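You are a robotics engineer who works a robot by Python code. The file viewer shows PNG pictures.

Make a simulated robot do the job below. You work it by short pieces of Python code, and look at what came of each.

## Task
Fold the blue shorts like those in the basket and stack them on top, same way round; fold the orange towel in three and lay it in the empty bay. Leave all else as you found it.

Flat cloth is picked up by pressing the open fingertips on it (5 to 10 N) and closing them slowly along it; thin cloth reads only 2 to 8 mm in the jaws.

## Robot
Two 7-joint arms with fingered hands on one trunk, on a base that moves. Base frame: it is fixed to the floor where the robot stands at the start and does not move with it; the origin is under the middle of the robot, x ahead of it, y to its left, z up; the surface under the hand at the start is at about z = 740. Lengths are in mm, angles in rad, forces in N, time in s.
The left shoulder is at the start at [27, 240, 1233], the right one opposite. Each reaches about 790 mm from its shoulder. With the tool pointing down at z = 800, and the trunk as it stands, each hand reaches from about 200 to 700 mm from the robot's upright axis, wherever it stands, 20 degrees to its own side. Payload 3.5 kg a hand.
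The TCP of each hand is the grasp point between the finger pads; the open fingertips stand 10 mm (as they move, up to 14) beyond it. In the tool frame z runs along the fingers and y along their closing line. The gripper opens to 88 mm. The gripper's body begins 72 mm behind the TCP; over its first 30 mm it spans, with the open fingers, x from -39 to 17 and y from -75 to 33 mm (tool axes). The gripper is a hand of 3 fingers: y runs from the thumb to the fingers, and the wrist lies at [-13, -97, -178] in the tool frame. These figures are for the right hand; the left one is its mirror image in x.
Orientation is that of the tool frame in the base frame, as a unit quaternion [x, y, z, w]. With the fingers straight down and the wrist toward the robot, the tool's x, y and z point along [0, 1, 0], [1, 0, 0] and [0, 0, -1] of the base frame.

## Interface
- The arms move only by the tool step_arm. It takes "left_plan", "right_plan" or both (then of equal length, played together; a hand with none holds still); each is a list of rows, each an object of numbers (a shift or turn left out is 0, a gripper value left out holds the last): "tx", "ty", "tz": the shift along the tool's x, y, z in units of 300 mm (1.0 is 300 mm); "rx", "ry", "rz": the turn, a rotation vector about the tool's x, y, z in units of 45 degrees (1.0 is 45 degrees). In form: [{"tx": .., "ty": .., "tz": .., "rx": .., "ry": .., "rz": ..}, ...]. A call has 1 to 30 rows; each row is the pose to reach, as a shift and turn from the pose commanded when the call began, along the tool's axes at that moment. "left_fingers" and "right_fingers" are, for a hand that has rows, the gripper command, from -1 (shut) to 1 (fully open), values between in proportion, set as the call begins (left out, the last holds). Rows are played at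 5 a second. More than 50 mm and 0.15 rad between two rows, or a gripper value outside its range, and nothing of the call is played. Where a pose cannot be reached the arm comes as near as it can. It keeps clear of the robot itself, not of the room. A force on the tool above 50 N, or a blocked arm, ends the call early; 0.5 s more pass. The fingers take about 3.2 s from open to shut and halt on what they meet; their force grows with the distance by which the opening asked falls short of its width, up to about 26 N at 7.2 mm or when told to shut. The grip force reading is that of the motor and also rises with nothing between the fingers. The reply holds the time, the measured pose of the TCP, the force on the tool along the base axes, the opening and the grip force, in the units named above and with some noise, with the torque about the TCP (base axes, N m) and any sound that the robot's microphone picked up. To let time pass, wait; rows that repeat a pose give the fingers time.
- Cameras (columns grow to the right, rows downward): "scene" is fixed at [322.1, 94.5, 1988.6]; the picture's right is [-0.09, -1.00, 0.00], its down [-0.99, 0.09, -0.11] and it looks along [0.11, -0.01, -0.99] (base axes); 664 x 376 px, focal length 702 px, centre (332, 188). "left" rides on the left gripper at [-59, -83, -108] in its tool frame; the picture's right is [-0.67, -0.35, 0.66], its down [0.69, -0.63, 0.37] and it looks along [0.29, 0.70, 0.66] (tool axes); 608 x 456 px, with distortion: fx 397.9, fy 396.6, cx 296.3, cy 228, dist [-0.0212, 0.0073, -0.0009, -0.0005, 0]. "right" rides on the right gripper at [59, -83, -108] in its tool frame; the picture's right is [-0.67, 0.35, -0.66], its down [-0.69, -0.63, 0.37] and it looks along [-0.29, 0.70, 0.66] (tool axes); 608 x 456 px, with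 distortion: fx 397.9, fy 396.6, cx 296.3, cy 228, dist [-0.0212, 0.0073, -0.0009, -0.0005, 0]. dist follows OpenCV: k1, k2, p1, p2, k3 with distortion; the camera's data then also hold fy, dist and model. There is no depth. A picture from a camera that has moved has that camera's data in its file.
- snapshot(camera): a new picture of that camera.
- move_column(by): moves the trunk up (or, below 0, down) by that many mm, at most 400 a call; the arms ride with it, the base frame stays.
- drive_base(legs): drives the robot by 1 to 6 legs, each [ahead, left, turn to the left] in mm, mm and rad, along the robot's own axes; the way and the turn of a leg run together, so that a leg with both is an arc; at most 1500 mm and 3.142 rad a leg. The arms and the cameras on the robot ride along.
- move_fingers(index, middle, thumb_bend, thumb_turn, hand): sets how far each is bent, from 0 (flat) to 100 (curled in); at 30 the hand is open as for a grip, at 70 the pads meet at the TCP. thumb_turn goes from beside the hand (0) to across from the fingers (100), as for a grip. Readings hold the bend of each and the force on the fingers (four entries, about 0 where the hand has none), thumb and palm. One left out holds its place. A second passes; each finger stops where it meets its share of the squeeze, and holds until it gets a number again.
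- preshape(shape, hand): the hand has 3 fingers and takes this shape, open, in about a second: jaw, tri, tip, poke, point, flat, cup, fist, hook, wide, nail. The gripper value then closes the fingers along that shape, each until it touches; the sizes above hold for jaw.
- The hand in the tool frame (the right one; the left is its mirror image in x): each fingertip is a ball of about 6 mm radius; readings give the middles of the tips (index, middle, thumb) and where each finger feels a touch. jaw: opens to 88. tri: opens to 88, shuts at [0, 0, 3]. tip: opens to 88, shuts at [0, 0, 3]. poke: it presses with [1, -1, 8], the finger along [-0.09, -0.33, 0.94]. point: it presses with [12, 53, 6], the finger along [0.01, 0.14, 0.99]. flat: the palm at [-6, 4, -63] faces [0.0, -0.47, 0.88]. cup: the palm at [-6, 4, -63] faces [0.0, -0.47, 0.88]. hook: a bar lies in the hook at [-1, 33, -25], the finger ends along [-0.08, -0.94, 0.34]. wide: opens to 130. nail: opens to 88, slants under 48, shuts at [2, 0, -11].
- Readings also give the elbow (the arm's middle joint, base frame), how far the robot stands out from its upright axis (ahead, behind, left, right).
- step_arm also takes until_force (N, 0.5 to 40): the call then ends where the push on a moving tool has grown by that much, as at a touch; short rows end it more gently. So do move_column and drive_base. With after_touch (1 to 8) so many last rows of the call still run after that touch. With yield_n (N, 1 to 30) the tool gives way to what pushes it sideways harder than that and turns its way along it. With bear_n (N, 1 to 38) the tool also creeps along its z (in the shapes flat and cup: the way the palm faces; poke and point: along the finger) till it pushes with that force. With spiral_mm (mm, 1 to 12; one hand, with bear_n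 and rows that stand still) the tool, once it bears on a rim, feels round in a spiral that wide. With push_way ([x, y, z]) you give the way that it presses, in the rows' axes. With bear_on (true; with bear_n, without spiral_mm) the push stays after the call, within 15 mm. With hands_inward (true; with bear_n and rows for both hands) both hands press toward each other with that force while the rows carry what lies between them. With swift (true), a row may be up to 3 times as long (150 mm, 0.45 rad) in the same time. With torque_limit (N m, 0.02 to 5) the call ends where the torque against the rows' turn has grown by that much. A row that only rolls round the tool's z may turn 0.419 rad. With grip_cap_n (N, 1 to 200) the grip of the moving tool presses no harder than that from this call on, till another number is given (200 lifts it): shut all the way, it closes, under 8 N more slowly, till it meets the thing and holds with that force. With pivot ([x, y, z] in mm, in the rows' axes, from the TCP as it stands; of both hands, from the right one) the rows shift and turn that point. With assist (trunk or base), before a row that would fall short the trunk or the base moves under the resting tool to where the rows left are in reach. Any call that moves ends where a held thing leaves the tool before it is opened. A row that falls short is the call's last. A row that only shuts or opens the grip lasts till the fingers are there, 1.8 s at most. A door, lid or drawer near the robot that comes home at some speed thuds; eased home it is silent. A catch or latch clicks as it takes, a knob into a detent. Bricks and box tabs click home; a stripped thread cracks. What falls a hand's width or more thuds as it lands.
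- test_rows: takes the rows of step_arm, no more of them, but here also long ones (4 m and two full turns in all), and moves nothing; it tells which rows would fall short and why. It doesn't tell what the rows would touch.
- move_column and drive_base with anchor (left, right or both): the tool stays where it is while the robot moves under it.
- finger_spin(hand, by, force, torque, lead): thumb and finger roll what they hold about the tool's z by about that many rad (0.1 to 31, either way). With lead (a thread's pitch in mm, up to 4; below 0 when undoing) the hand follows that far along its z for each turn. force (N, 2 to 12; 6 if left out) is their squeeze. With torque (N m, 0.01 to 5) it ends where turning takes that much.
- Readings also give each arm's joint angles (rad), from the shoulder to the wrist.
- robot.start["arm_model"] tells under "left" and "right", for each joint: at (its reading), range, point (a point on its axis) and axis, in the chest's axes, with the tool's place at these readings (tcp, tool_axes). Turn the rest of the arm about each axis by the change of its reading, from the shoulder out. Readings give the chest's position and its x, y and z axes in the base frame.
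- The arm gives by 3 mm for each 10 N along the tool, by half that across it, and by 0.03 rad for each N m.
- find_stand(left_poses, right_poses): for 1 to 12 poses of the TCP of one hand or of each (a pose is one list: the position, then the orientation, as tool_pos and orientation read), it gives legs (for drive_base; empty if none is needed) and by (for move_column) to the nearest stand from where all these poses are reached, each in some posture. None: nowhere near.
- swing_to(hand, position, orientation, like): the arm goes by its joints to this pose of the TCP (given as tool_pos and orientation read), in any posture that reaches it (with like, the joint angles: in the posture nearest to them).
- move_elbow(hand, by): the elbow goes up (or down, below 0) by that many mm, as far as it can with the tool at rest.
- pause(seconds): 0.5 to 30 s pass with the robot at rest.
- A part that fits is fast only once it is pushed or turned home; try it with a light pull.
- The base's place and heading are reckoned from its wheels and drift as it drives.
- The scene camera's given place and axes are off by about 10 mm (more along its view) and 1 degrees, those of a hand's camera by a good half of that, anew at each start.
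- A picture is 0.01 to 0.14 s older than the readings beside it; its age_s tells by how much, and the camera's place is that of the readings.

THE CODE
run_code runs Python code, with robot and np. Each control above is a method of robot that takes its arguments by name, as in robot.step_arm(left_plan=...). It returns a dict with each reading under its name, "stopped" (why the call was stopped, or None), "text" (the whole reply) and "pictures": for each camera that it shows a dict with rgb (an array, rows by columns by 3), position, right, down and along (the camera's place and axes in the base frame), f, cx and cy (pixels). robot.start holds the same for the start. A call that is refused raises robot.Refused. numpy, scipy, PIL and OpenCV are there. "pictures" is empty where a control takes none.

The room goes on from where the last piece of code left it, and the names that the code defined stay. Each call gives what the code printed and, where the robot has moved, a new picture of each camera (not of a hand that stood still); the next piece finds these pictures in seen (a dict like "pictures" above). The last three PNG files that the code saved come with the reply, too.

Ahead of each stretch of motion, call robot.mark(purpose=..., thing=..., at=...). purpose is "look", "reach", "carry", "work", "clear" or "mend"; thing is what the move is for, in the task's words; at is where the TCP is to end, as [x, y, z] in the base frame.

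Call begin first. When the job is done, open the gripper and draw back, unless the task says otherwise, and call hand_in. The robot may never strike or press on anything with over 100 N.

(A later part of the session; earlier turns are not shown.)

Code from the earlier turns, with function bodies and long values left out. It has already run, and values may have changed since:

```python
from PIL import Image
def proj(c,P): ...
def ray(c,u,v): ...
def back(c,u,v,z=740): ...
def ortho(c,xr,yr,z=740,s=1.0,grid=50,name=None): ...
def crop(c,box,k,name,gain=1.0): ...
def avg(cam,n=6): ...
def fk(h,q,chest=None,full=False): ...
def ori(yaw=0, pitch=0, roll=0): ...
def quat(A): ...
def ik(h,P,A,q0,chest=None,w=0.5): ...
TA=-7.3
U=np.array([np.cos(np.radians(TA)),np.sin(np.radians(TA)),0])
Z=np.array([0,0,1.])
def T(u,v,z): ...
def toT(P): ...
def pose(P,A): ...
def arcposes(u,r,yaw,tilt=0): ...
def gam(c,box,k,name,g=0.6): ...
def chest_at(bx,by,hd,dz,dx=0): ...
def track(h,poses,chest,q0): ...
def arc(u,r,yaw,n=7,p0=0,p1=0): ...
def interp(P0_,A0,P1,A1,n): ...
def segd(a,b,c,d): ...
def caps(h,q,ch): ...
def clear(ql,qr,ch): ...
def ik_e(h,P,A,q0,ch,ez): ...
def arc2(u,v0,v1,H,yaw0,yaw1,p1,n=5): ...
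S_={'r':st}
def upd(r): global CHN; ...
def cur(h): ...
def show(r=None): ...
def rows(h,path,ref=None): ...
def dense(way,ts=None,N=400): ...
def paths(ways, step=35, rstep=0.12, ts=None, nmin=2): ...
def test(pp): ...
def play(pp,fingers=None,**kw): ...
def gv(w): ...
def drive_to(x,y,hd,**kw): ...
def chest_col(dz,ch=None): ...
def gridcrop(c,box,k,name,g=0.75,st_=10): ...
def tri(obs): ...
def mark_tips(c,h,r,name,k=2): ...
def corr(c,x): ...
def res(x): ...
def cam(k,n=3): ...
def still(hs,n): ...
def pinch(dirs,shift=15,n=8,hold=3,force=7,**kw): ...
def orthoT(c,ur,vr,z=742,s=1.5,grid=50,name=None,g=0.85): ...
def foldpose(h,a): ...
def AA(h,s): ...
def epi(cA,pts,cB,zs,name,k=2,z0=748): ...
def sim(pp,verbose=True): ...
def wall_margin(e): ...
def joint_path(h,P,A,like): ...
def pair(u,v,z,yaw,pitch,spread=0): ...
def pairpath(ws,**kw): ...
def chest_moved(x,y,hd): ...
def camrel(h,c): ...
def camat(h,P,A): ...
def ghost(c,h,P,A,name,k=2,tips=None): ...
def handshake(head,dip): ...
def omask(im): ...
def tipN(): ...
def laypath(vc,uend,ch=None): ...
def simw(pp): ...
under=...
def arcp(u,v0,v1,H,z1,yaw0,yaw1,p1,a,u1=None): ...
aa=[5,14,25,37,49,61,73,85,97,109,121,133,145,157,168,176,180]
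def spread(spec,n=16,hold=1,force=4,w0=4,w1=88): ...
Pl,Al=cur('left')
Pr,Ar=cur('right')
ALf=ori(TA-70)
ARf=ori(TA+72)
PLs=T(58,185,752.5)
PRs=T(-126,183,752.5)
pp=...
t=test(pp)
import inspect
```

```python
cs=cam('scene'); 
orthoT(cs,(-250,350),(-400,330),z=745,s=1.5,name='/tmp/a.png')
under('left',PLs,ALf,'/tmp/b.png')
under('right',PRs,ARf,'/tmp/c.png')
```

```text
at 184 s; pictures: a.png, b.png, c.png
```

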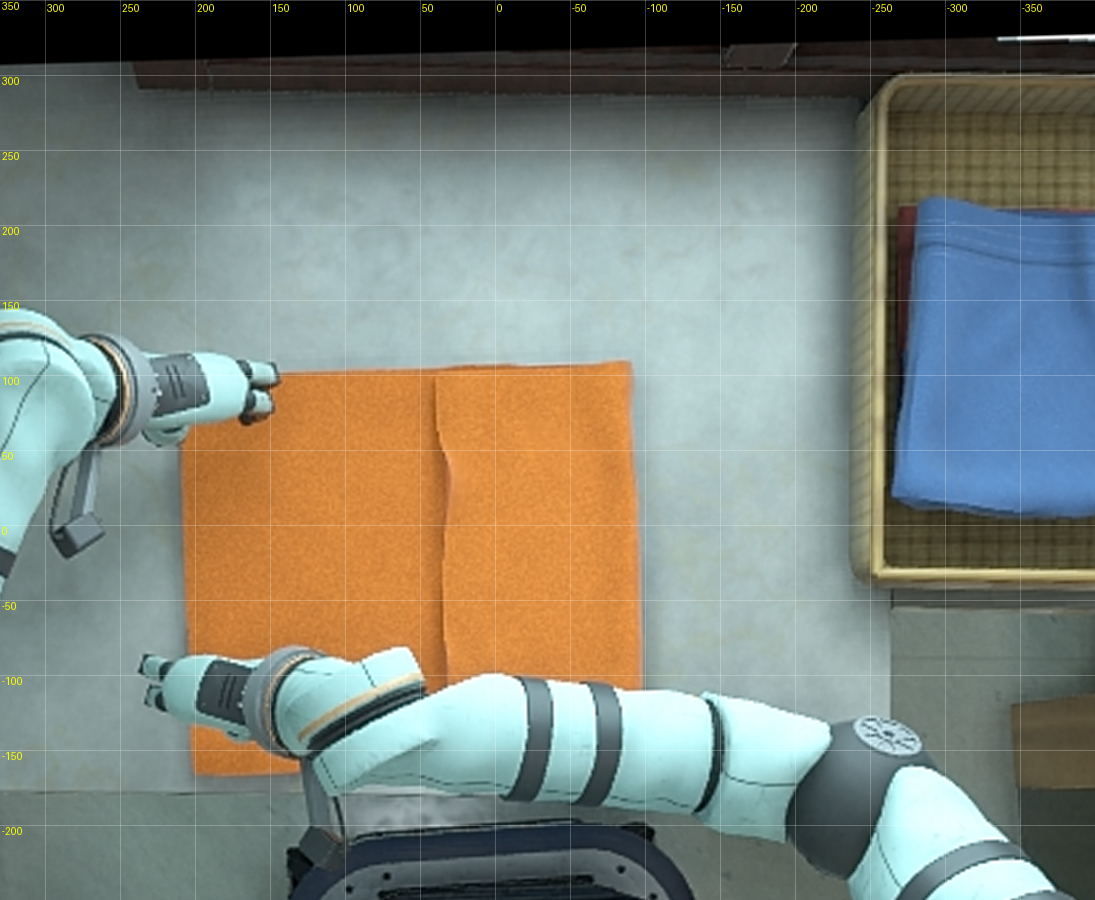

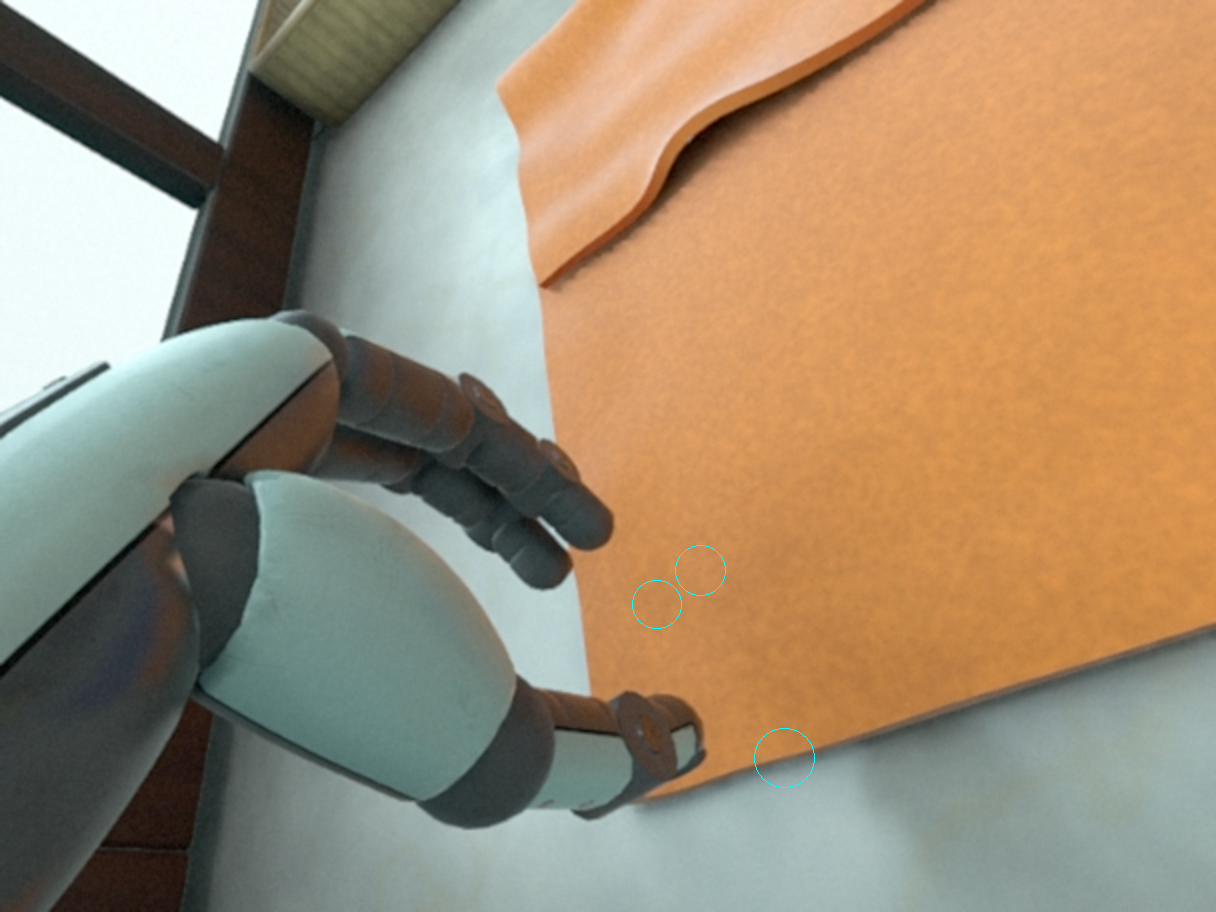

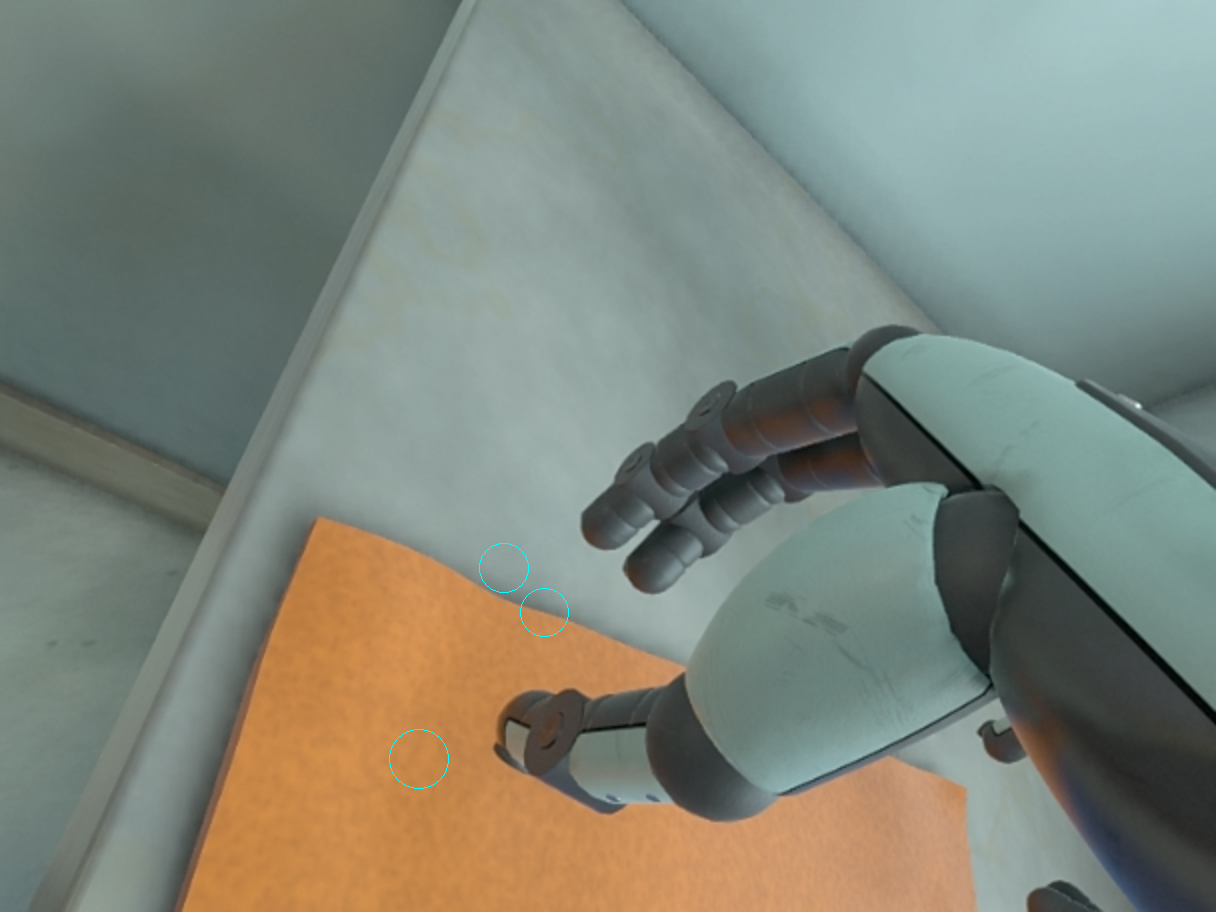

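```python
PRs=T(-126,180,752.5)
robot.mark(purpose='reach',thing='orange towel, left edge',at=[float(x) for x in PLs])
r=play(paths({'left':[(PLs,ALf)],'right':[(PRs,ARf)]},step=18)); show()
r=play(still(('left','right'),4),bear_n=7); show()
r=pinch({'left':1,'right':-1},shift=12,n=7,hold=3); show()
print(r['left_finger forces'],r['right_finger forces'])
```

```text
t 184.9 stopped None base [30.1, -30.9, -0.051] chest [43.7, -24.7, 1160.5] trunk [-237.0, 217.0]
  left [564.0, 145.3, 752.9] T [ 58. 185. 753.] F [0.8, -0.8, 3.6] w 34.9 gf 0.1 ff [0.0, 0.0, 0.0, 0.1, 0.0, 0.0] elb [290.0, 355.0, 969.0] q [0.689, 0.684, -0.572, 1.307, 1.758, -1.311, -0.635]
  right [380.2, 164.1, 753.1] T [-126.  180.  753.] F [1.9, -0.7, 4.2] w 34.6 gf 0.2 ff [0.0, 0.0, 0.1, 0.0, 0.0, 0.1] elb [282.0, -209.0, 939.0] q [0.883, -0.028, -1.206, 1.407, 0.815, -1.182, 0.641]
t 186.2 stopped None base [30.1, -30.9, -0.051] chest [43.2, -24.8, 1160.3] trunk [-237.0, 217.0]
  left [563.9, 145.0, 752.7] T [ 58. 184. 753.] F [-0.2, 0.2, 6.6] w 34.0 gf 0.1 ff [0.1, 0.0, 0.0, 0.1, 0.1, 0.1] elb [290.0, 355.0, 968.0] q [0.688, 0.682, -0.571, 1.306, 1.758, -1.307, -0.639]
  right [380.0, 164.3, 752.6] T [-127.  180.  753.] F [1.3, 0.1, 6.4] w 35.3 gf 0.0 ff [0.1, 0.0, 0.1, 0.0, 0.0, 0.0] elb [281.0, -209.0, 939.0] q [0.883, -0.028, -1.206, 1.405, 0.815, -1.18, 0.637]
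t 188.5 stopped None base [30.1, -30.9, -0.051] chest [42.5, -25.2, 1160.4] trunk [-237.0, 217.0]
  left [565.3, 133.5, 752.9] T [ 61. 173. 753.] F [-5.7, 1.4, 7.4] w 0.0 gf 25.7 ff [0.0, 0.0, 0.0, 0.0, 0.1, 0.0] elb [295.0, 348.0, 968.0] q [0.705, 0.661, -0.585, 1.293, 1.744, -1.304, -0.62]
  right [376.4, 152.8, 752.9] T [-129.  168.  753.] F [5.9, 0.3, 7.2] w 0.0 gf 26.3 ff [0.0, 0.0, 0.0, 0.0, 0.0, 0.0] elb [279.0, -220.0, 934.0] q [0.86, 0.007, -1.208, 1.461, 0.805, -1.204, 0.66]
[0.0, 0.0, 0.0, 0.0, 0.1, 0.0] [0.0, 0.0, 0.0, 0.0, 0.0, 0.0]
at 189 s; pictures: scene, right, left
```

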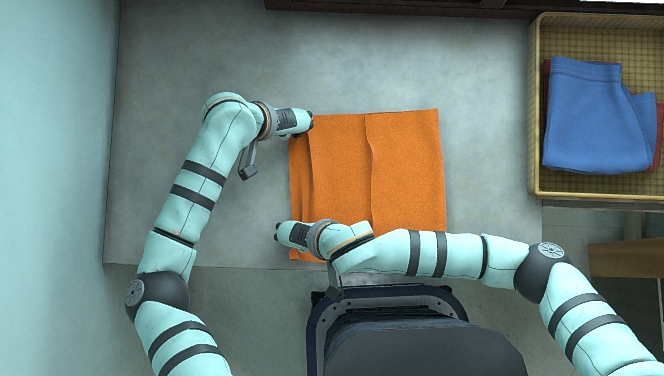

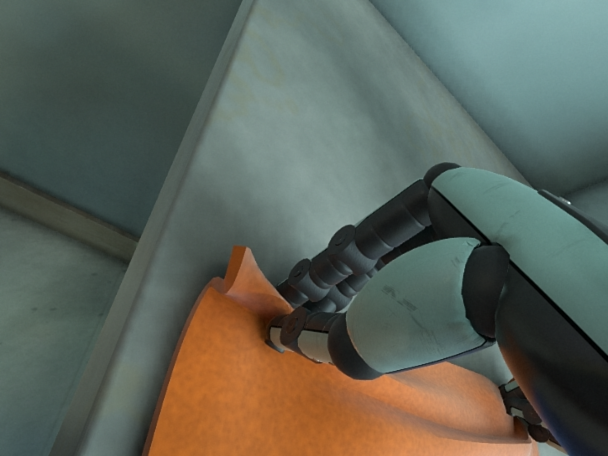

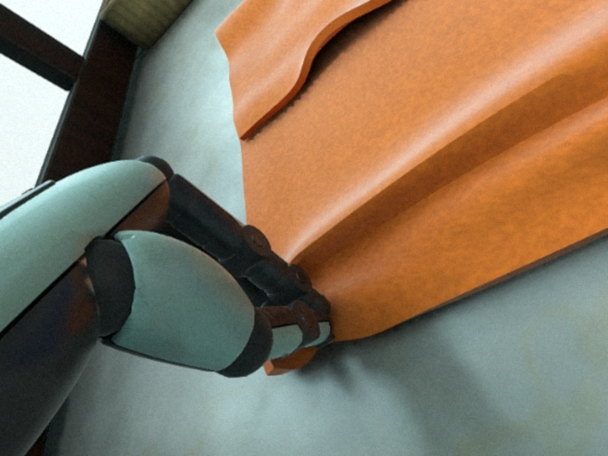

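```python
cl=cam('left');cr=cam('right');cs=cam('scene')
a=Image.fromarray(cl['rgb'][200:456,150:480]).resize((990,768),Image.BICUBIC); a.save('/tmp/b.png')
a=Image.fromarray(cr['rgb'][200:456,150:480]).resize((990,768),Image.BICUBIC); a.save('/tmp/c.png')
orthoT(cs,(-220,180),(-150,300),z=745,s=2.2,name='/tmp/a.png')
print({k:v for k,v in S_['r'].items() if k not in('pictures','text')})
wl=[arcp(61,173,-8,80,780,-70,-70,-14,a,61) for a in aa]
wr=[arcp(-129,168,-14,80,780,72,72,40,a,-129) for a in aa]
pp=paths({'left':wl,'right':wr},step=22)
simw(pp); print(test(pp))
```

```text
{'stopped': None, 'time': 188.5, 'left_tool_pos': [565.3, 133.5, 752.9], 'left_orientation': [0.994, 0.112, 0.0, 0.001], 'left_force': [-5.7, 1.4, 7.4], 'left_mean force': [-4.48, 1.03, 6.5], 'left_moment': [-0.09, 0.29, 0.12], 'left_gripper_width': 0.0, 'left_gripper_force': 25.7, 'left_shape': 'jaw', 'left_bend': [72.0, 71.0, 70.0, 100.0], 'left_finger forces': [0.0, 0.0, 0.0, 0.0, 0.1, 0.0], 'left_fingertips': [[-4.4, -3.3, 2.2], [9.3, 2.3, 3.1], [-1.6, -8.1, 3.1]], 'left_joint angles': [0.705, 0.661, -0.585, 1.293, 1.744, -1.304, -0.62], 'left_elbow': [295.0, 348.0, 968.0], 'right_tool_pos': [376.4, 152.8, 752.9], 'right_orientation': [0.222, 0.975, 0.0, 0.001], 'right_force': [5.9, 0.3, 7.2], 'right_mean force': [5.46, 1.2, 6.84], 'right_moment': [-0.04, 0.08, 0.01], 'right_gripper_width': 0.0, 'right_gripper_force': 26.3, 'right_shape': 'jaw', 'right_bend': [69.0, 70.0, 69.0, 100.0], 'right_finger forces': [0.0, 0.0, 0.0, 0.0, 0.0, 0.0], 'right_fingertips': [[5.1, 3.1, 5.1], [-9.5, 4.3, 4.0], [-0.5, -9.9, 2.4]], 'right_joint angles': [0.86, 0.007, -1.208, 1.461, 0.805, -1.204, 0.66], 'right_elbow': [279.0, -220.0, 934.0], "left joints allow a turn about the tool's z of": [1.222, -1.745], "right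 joints allow a turn about the tool's z of": [0.524, -1.396], 'trunk travel left (down, up)': [-237.0, 217.0], 'robot x, y, heading': [30.1, -30.9, -0.051], 'stands out': [560.0, 260.0, 460.0, 310.0], 'chest position': [42.5, -25.2, 1160.4], 'chest axes': [[0.9906, -0.0495, -0.1274], [0.0499, 0.9988, -0.0007], [0.1272, -0.0056, 0.9919]], 'stops so far': 2}
rows 14 wall [ 93.  86. 207.] door [337. 111. 113.] arms 74 ikerr 0.0 
  end [ 1.   0.3 -0.9  1.2  1.5 -1.4 -0. ] [360. 227. 993.] [ 0.4  0.7 -1.1  2.   0.3 -0.1  0.2] [ 155. -449.  929.]
every row is in reach
left fingertips at the last pose, as now bent (base frame): [[539.0, -44.0, 776.0], [553.0, -46.0, 774.0], [542.0, -38.0, 776.0]]
right fingertips at the last pose, as now bent (base frame): [[350.0, -21.0, 776.0], [363.0, -27.0, 777.0], [350.0, -33.0, 769.0]]
at 189 s; pictures: scene, b.png, c.png, a.png
```

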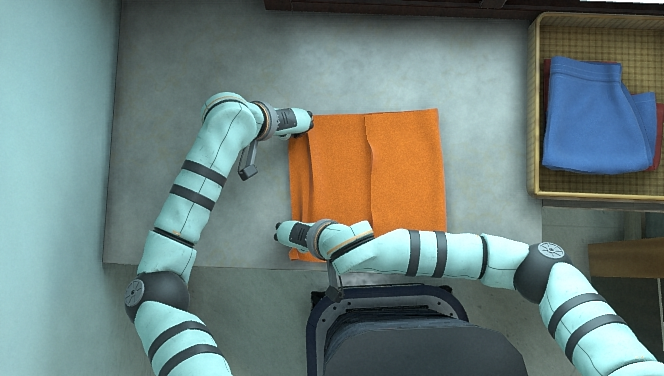

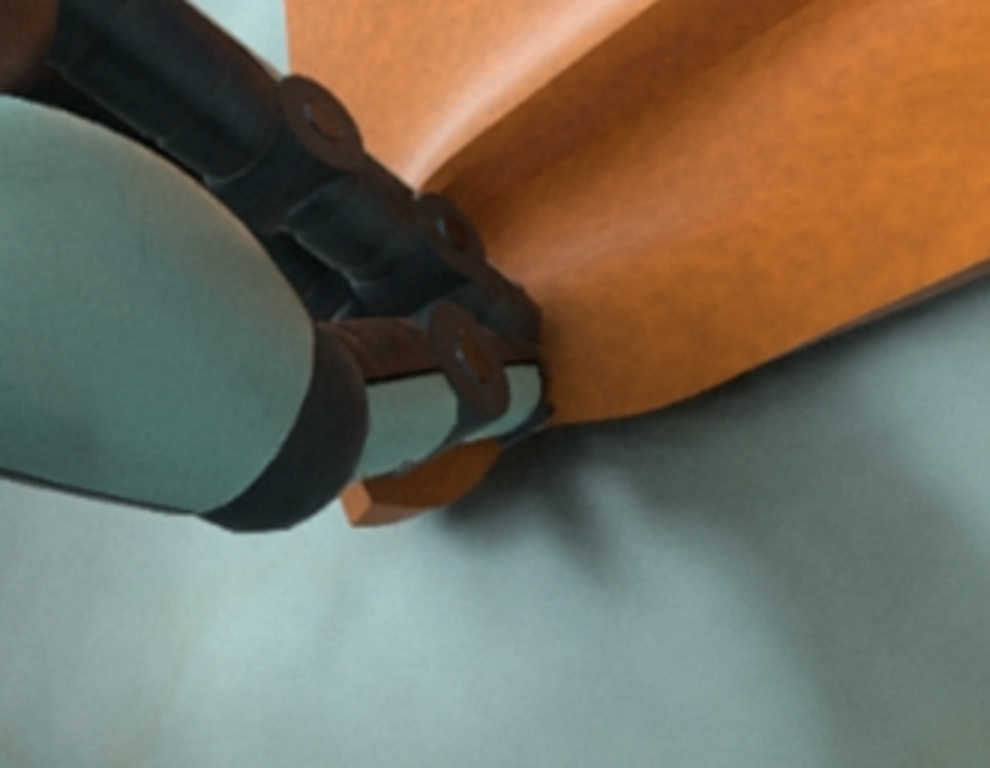

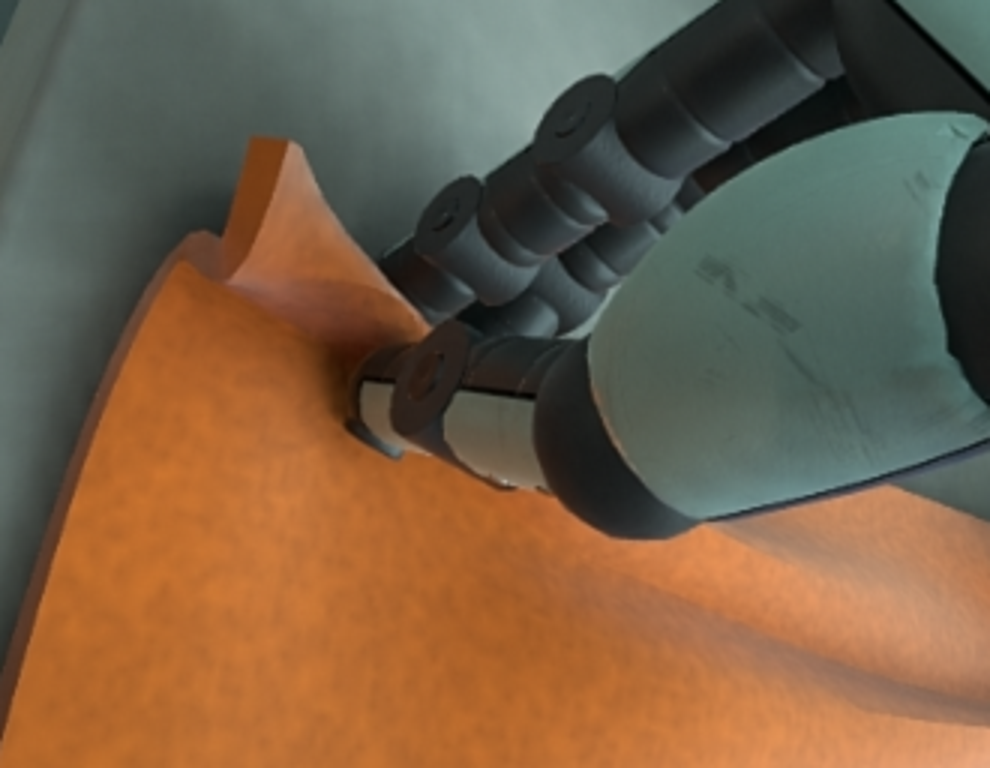

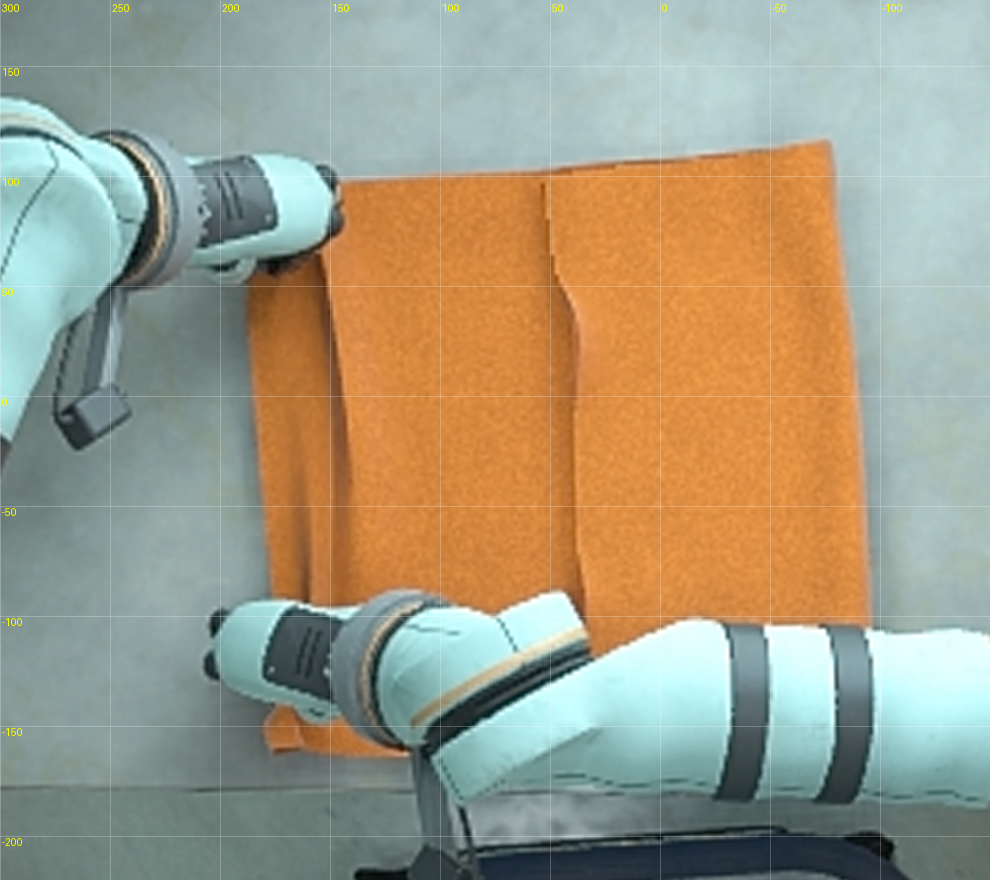

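```python
wl=[arcp(61,173,-25,84,782,-70,-70,-14,a,72) for a in aa]
wr=[arcp(-129,168,-38,84,782,72,72,40,a,-116) for a in aa]
robot.mark(purpose='work',thing='orange towel, second fold',at=[float(x) for x in wl[-1][0]])
pp=paths({'left':wl[:5],'right':wr[:5]},step=20)
r=play(pp); show()
```

```text
t 190.1 stopped None base [30.1, -30.9, -0.051] chest [44.3, -25.4, 1160.3] trunk [-237.0, 217.0]
  left [564.8, 99.8, 821.5] T [ 65. 140. 822.] F [-2.4, 0.6, -0.9] w 0.0 gf 26.4 ff [0.1, 0.1, 0.0, 0.1, 0.1, 0.0] elb [321.0, 351.0, 999.0] q [0.831, 0.714, -0.658, 1.48, 1.73, -1.421, -0.29]
  right [375.3, 116.9, 822.0] T [-125.  133.  822.] F [2.4, -0.6, -1.2] w 0.0 gf 25.9 ff [0.0, 0.0, 0.0, 0.0, 0.0, 0.0] elb [276.0, -284.0, 928.0] q [0.796, 0.206, -1.131, 1.841, 0.768, -1.213, 0.695]
at 190 s; pictures: scene, right, left
```

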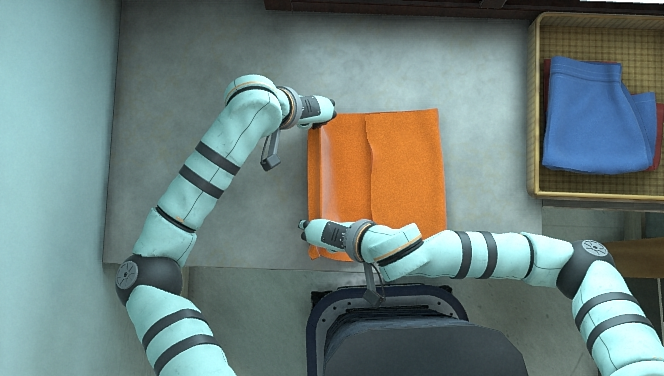

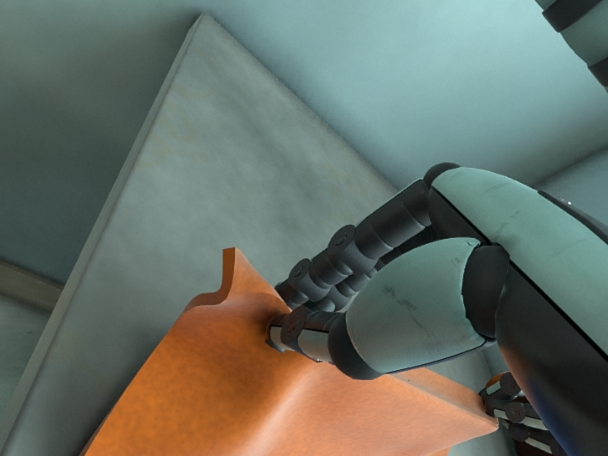

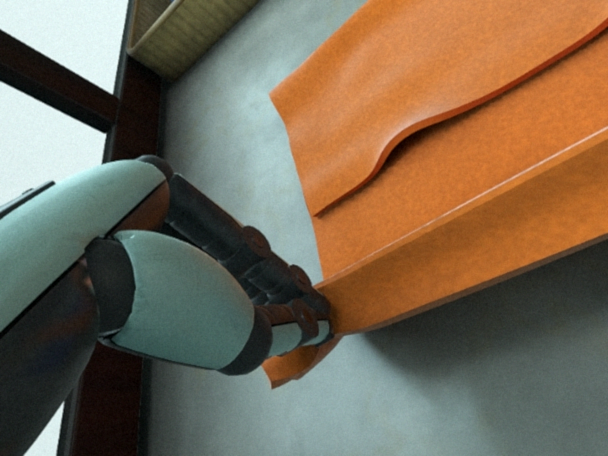

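```python
pp=paths({'left':wl[5:15],'right':wr[5:15]},step=22)
simw(pp)
r=play(pp); show()
cs=cam('scene')
orthoT(cs,(-220,180),(-180,200),z=750,s=2.2,name='/tmp/a.png')
```

```text
rows 11 wall [ 92.  92. 218.] door [270.  92.  92.] arms 87 ikerr 0.0 
  end [ 1.1  0.3 -0.9  1.2  1.5 -1.4 -0. ] [ 369.  215. 1003.] [ 0.4  0.8 -1.1  2.1  0.5 -0.1  0.2] [ 166. -470.  951.]
t 193.5 stopped None base [30.1, -30.9, -0.051] chest [44.1, -27.0, 1160.3] trunk [-237.0, 217.0]
  left [551.8, -62.8, 798.3] T [ 73. -23. 798.] F [-1.6, -0.5, 1.6] w 0.0 gf 26.0 ff [0.0, 0.0, 0.0, 0.0, 0.0, 0.0] elb [369.0, 217.0, 1006.0] q [1.084, 0.323, -0.911, 1.208, 1.503, -1.426, 0.0]
  right [362.8, -51.3, 798.3] T [-116.  -36.  798.] F [1.4, -1.8, 0.3] w 0.0 gf 25.7 ff [0.0, 0.1, 0.1, 0.1, 0.0, 0.0] elb [166.0, -471.0, 951.0] q [0.424, 0.841, -1.089, 2.061, 0.525, -0.148, 0.18]
at 193 s; pictures: scene, right, left, a.png
```

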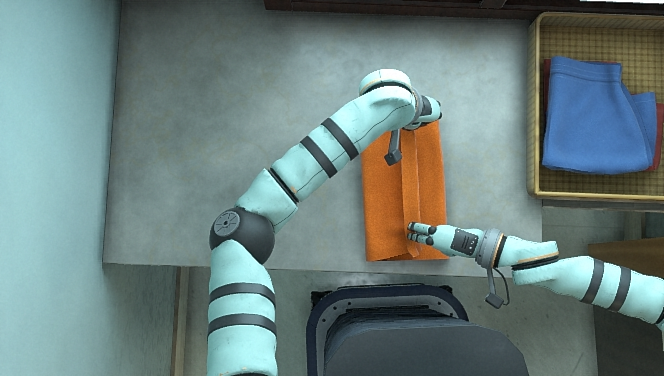

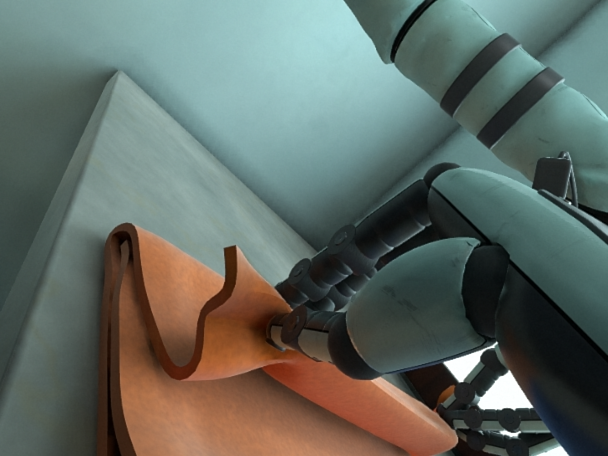

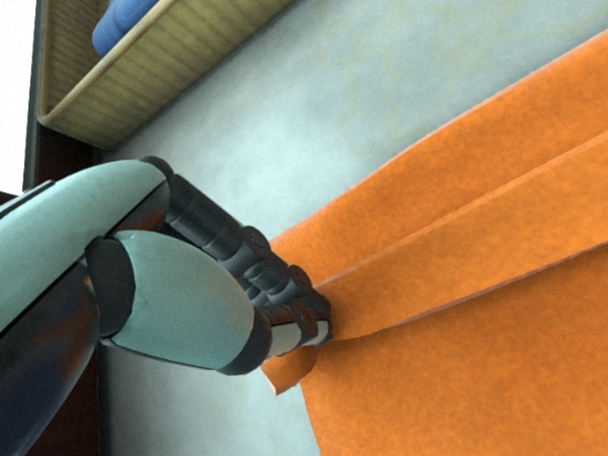

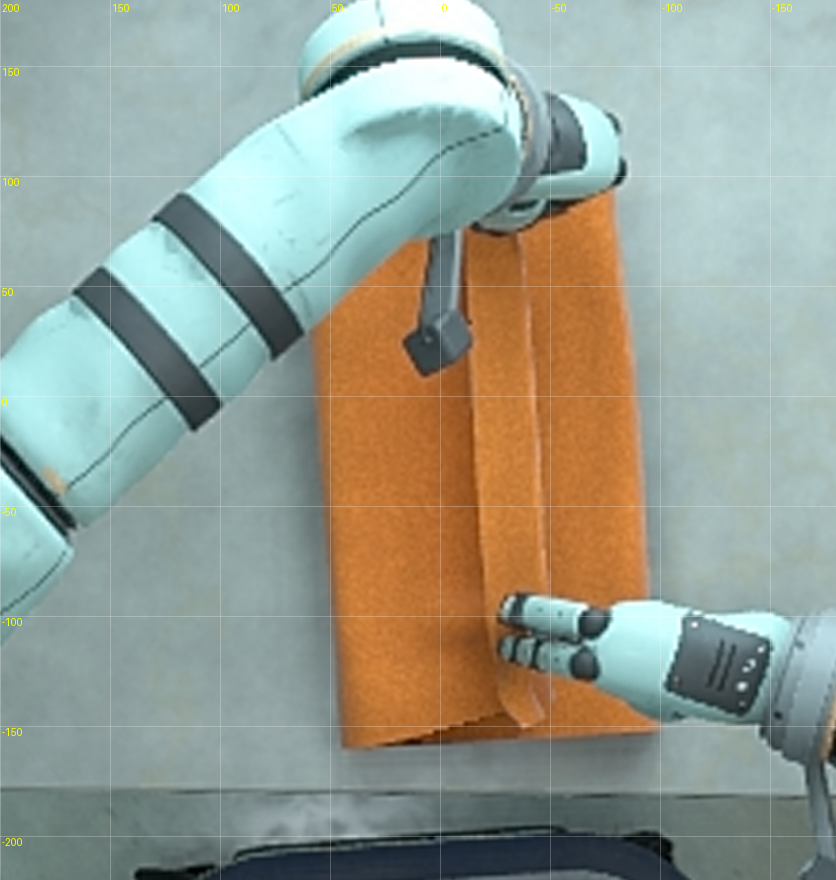

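```python
wl2=[(T(73,-42,790),ori(TA-70,-15)),(T(73,-58,780),ori(TA-70,-17))]
wr2=[(T(-115,-56,790),ori(TA+72,41)),(T(-114,-72,780),ori(TA+72,44))]
pp=paths({'left':wl2,'right':wr2},step=14)
simw(pp); print(test(pp))
```

```text
rows 4 wall [225. 225. 266.] door [86. 72. 72.] arms 117 ikerr 0.0 
  end [ 1.1  0.2 -1.   1.   1.5 -1.4 -0. ] [ 371.  166. 1012.] [ 0.4  0.9 -1.2  1.9  0.4  0.2  0.1] [ 156. -490.  965.]
every row is in reach
left fingertips at the last pose, as now bent (base frame): [[542.0, -95.0, 779.0], [556.0, -96.0, 777.0], [545.0, -91.0, 779.0]]
right fingertips at the last pose, as now bent (base frame): [[358.0, -81.0, 778.0], [370.0, -86.0, 779.0], [358.0, -91.0, 771.0]]
at 193 s; pictures: scene
```

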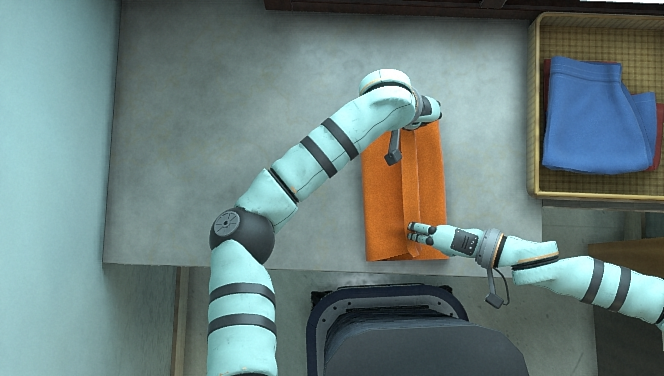

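```python
wr2=[(T(-115,-56,790),ori(TA+72,39)),(T(-114,-72,780),ori(TA+72,41))]
pp=paths({'left':wl2,'right':wr2},step=12)
robot.mark(purpose='work',thing='orange towel, second fold',at=[float(x) for x in wl2[-1][0]])
r=play(pp); show()
cs=cam('scene')
orthoT(cs,(-220,180),(-180,200),z=750,s=2.2,name='/tmp/a.png')
```

```text
t 194.9 stopped None base [30.1, -30.9, -0.051] chest [44.0, -27.3, 1160.3] trunk [-237.0, 217.0]
  left [547.2, -98.2, 779.9] T [ 72. -59. 780.] F [-0.2, 0.6, 1.6] w 0.0 gf 25.8 ff [0.0, 0.0, 0.0, 0.0, 0.0, 0.1] elb [369.0, 168.0, 1012.0] q [1.147, 0.176, -0.958, 1.012, 1.459, -1.417, 0.002]
  right [360.4, -87.4, 779.8] T [-114.  -72.  780.] F [1.3, -2.4, -0.6] w 0.0 gf 25.8 ff [0.1, 0.0, 0.0, 0.0, 0.0, 0.0] elb [155.0, -490.0, 967.0] q [0.401, 0.93, -1.141, 1.977, 0.443, 0.15, 0.096]
at 195 s; pictures: scene, right, left, a.png
```

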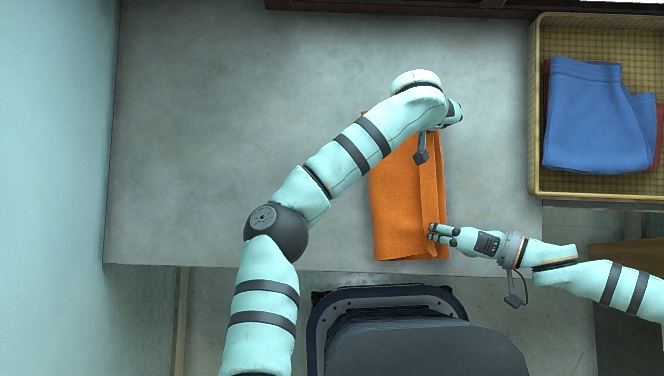

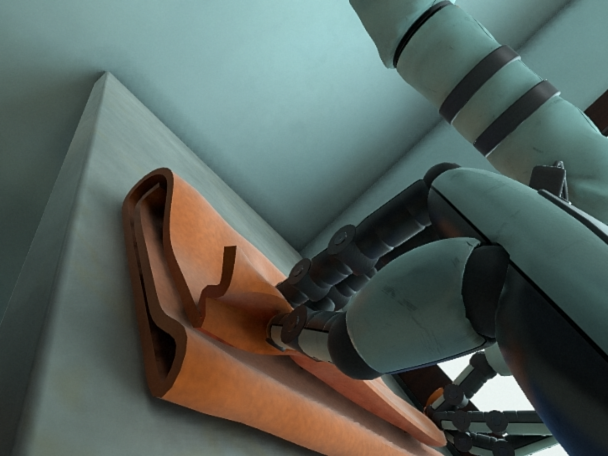

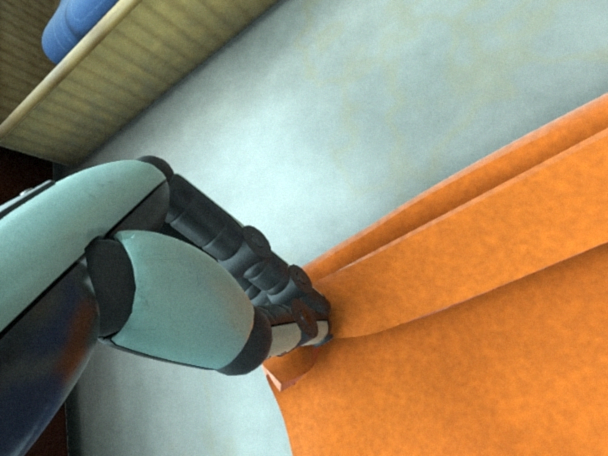

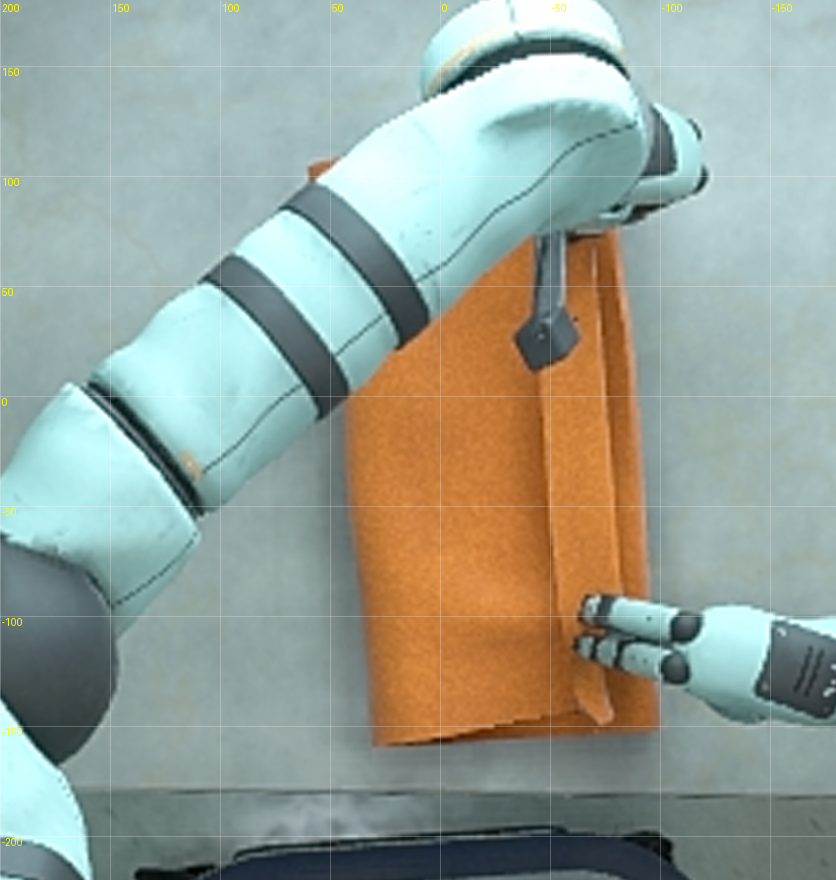

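```python
cl=cam('left');cr=cam('right')
a=Image.fromarray(cl['rgb'][120:456,200:608]).resize((1224,1008),Image.BICUBIC); a.save('/tmp/b.png')
a=Image.fromarray(cr['rgb'][150:456,100:508]).resize((1224,918),Image.BICUBIC); a.save('/tmp/c.png')
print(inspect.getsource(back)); 
# near-end profile: intersect right-camera rays with the plane of the near edge
def ray(c,px):
    p=back(c,px,700.); d=p-np.array(c['position']); return np.array(c['position']),d/np.linalg.norm(d)
def onplane_u(c,px,u):
    o,d=ray(c,px); t=(u-toT(o)[0])/(d@U); return toT(o+t*d)
for nm,px,u in [('loop top',(165,170),-157),('loop left',(135,190),-157),('bottom left',(125,215),-157),('bottom right',(155,397),-152),('right fold top',(183,335),-152),('flap sag',(200,325),-145),('kink',(205,295),-145),('kink2',(227,282),-147),('corner',(231,247),-149)]:
    print(nm,onplane_u(cr,px,u).round())
```

```text
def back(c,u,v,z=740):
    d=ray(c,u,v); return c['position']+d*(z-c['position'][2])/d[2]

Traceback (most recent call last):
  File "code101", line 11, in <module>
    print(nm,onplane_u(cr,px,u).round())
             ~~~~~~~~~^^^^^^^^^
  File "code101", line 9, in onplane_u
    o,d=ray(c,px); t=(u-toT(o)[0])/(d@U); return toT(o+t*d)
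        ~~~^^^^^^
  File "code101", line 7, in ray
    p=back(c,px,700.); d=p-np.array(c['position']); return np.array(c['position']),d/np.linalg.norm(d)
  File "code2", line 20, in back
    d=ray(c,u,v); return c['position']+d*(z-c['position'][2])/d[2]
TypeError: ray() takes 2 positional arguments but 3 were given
at 195 s; pictures: b.png, c.png
```

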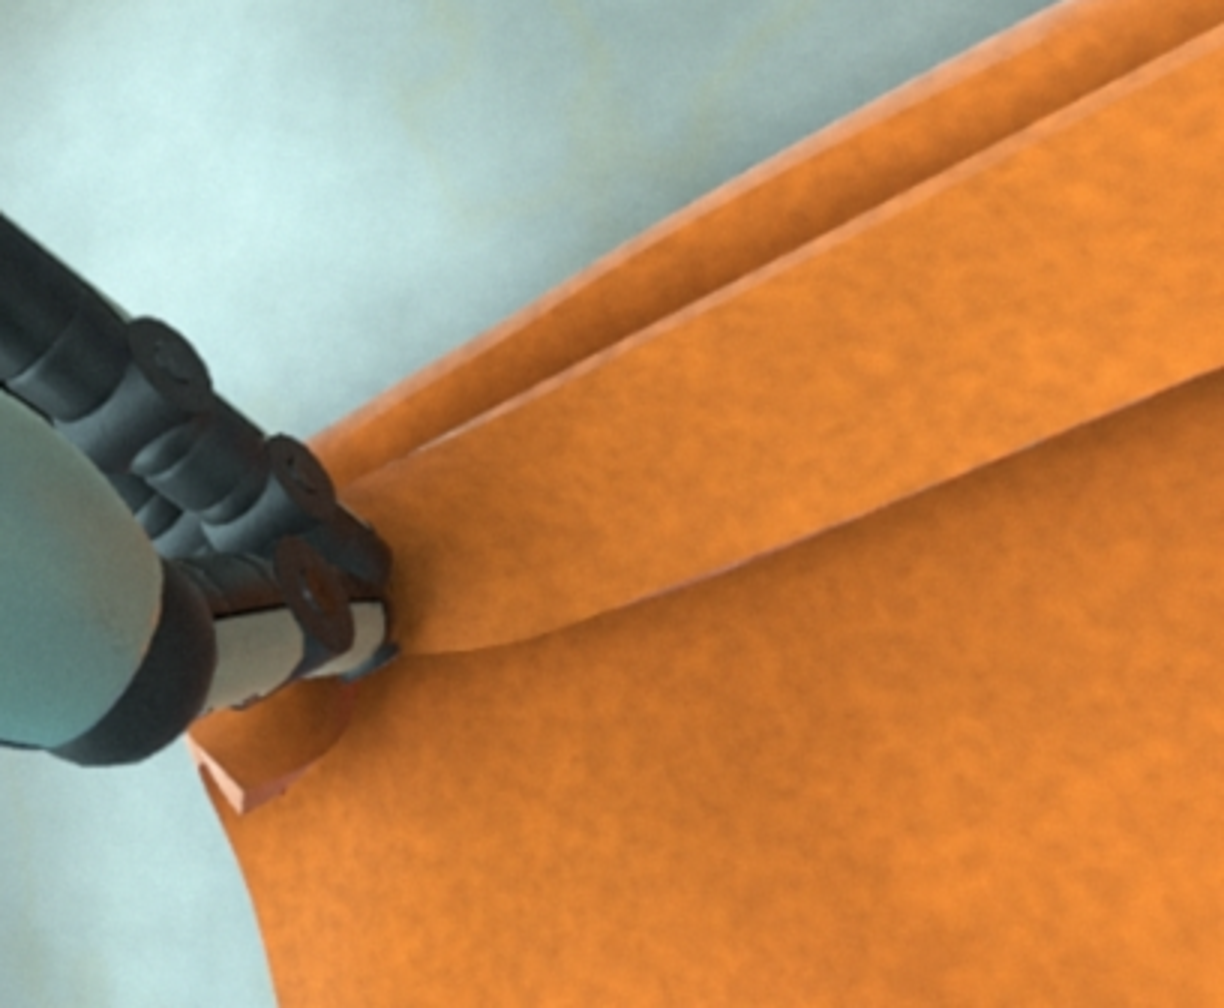

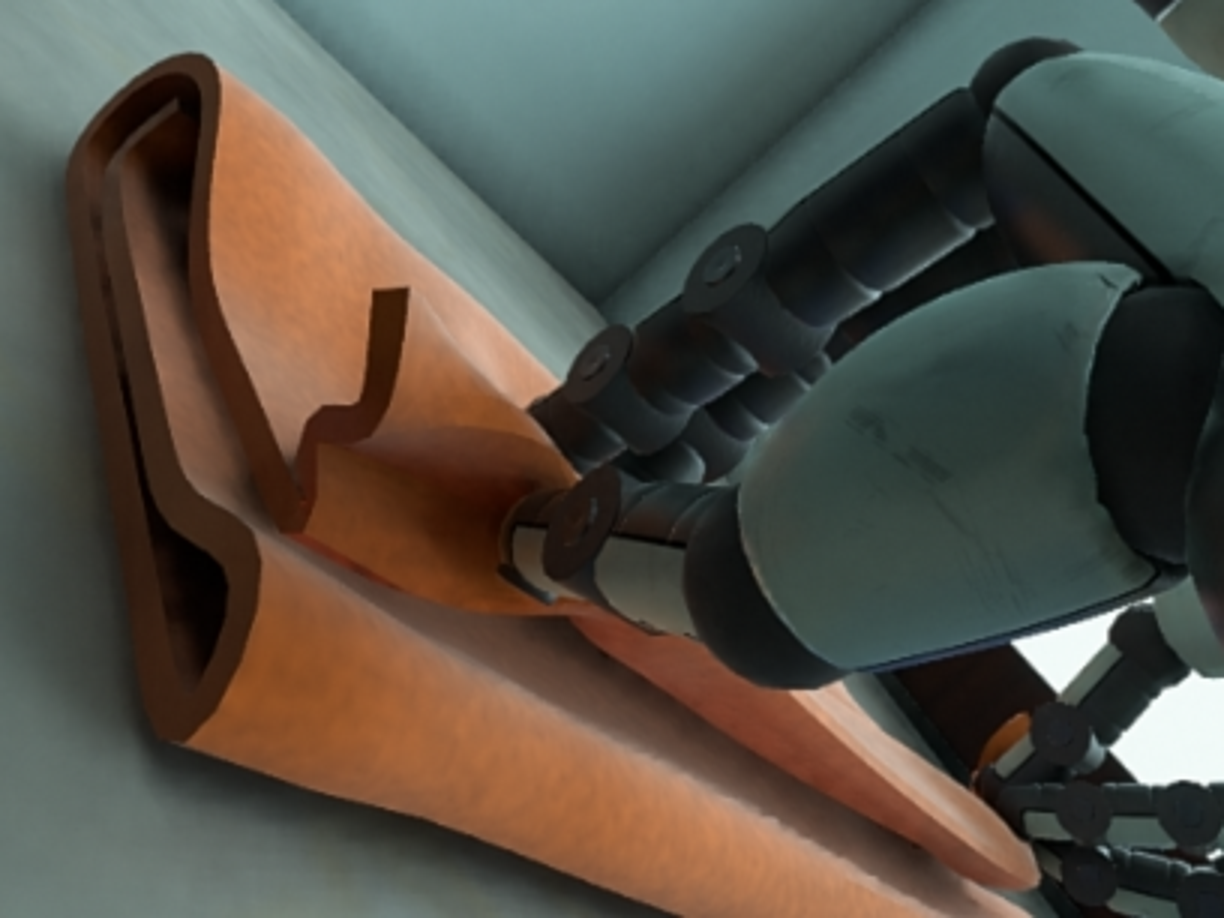

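```python
import linecache,re
src=None
for i in range(1,101):
    L=linecache.getlines('code%d'%i)
    for j,l in enumerate(L):
        if l.startswith('def ray('):
            k=j+1
            while k<len(L) and L[k].startswith((' ','\t')): k+=1
            src=''.join(L[j:k]); print(i,src)
exec(src)
def onplane_u(c,px,u):
    o=np.array(c['position']); d=ray(c,*px); t=(u-toT(o)[0])/(d@U); return toT(o+t*d)
for nm,px,u in [('loop top',(165,170),-157),('loop left',(135,190),-157),('bottom left',(125,215),-157),('inner edge',(158,184),-155),('bottom right',(155,397),-152),('right fold top',(183,335),-152),('flap mid',(170,245),-152),('flap sag',(198,325),-145),('kink',(205,295),-145),('kink2',(227,282),-147),('corner',(231,247),-149)]:
    print(nm,onplane_u(cr,px,u).round())
```

```text
2 def ray(c,u,v):
    x=(u-c['cx'])/c['f']; y=(v-c['cy'])/c.get('fy',c['f'])
    if 'dist' in c:
        p=cv2.undistortPoints(np.array([[[x,y]]],float),np.eye(3),np.array(c['dist']))[0,0]; x,y=p
    d=c['along']+x*c['right']+y*c['down']; return d/np.linalg.norm(d)

loop top [-157.   29.  768.]
loop left [-157.   41.  746.]
bottom left [-157.   20.  738.]
inner edge [-155.   26.  760.]
bottom right [-152. -100.  742.]
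right fold top [-152.  -88.  755.]
flap mid [-152.  -34.  757.]
flap sag [-145.  -79.  756.]
kink [-145.  -69.  762.]
kink2 [-147.  -75.  772.]
corner [-149.  -64.  779.]
at 195 s; pictures: none, as the robot has not moved
```

```python
robot.mark(purpose='work',thing='orange towel, second fold',at=[float(x) for x in T(72,-48,776)])
ppA=paths({'left':[(T(72,-48,776),ori(TA-70,-15))],'right':[(T(-115,-59,776),ori(TA+72,38))]},step=6)
r=play(ppA); show()
cs=cam('scene'); orthoT(cs,(-220,180),(-180,200),z=750,s=2.2,name='/tmp/a.png')
ppB=paths({'left':[(T(66,-44,777),ori(TA-70,0)),(T(60,-42,773),ori(TA-70,12))],'right':[(T(-110,-56,778),ori(TA+72,13)),(T(-102,-53,774),ori(TA+72,-10))]},step=12)
simw(ppB); print(test(ppB))
```

```text
t 196.2 stopped None base [30.1, -30.9, -0.051] chest [44.0, -27.3, 1160.3] trunk [-237.0, 217.0]
  left [548.6, -87.4, 775.6] T [ 72. -48. 776.] F [0.2, -1.0, 0.7] w 0.0 gf 26.0 ff [0.0, 0.0, 0.0, 0.0, 0.1, 0.1] elb [367.0, 183.0, 1005.0] q [1.11, 0.216, -0.942, 1.058, 1.459, -1.389, -0.03]
  right [361.2, -74.0, 775.7] T [-115.  -59.  776.] F [1.5, -2.3, -1.1] w 0.0 gf 26.4 ff [0.1, 0.0, 0.1, 0.0, 0.0, 0.0] elb [159.0, -481.0, 959.0] q [0.412, 0.887, -1.131, 1.993, 0.482, 0.012, 0.131]
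rows 8 wall [245. 186. 186.] door [ 80.  80. 150.] arms 51 ikerr 0.0 
  end [ 0.8  0.4 -0.8  1.3  1.5 -1.  -0.4] [317. 253. 945.] [ 0.9  0.7 -1.3  2.   1.1 -1.3  0.7] [ 296. -412.  998.]
every row is in reach
left fingertips at the last pose, as now bent (base frame): [[531.0, -78.0, 771.0], [546.0, -79.0, 770.0], [534.0, -73.0, 769.0]]
right fingertips at the last pose, as now bent (base frame): [[371.0, -66.0, 769.0], [383.0, -71.0, 769.0], [371.0, -79.0, 772.0]]
at 196 s; pictures: scene, right, left, a.png
```

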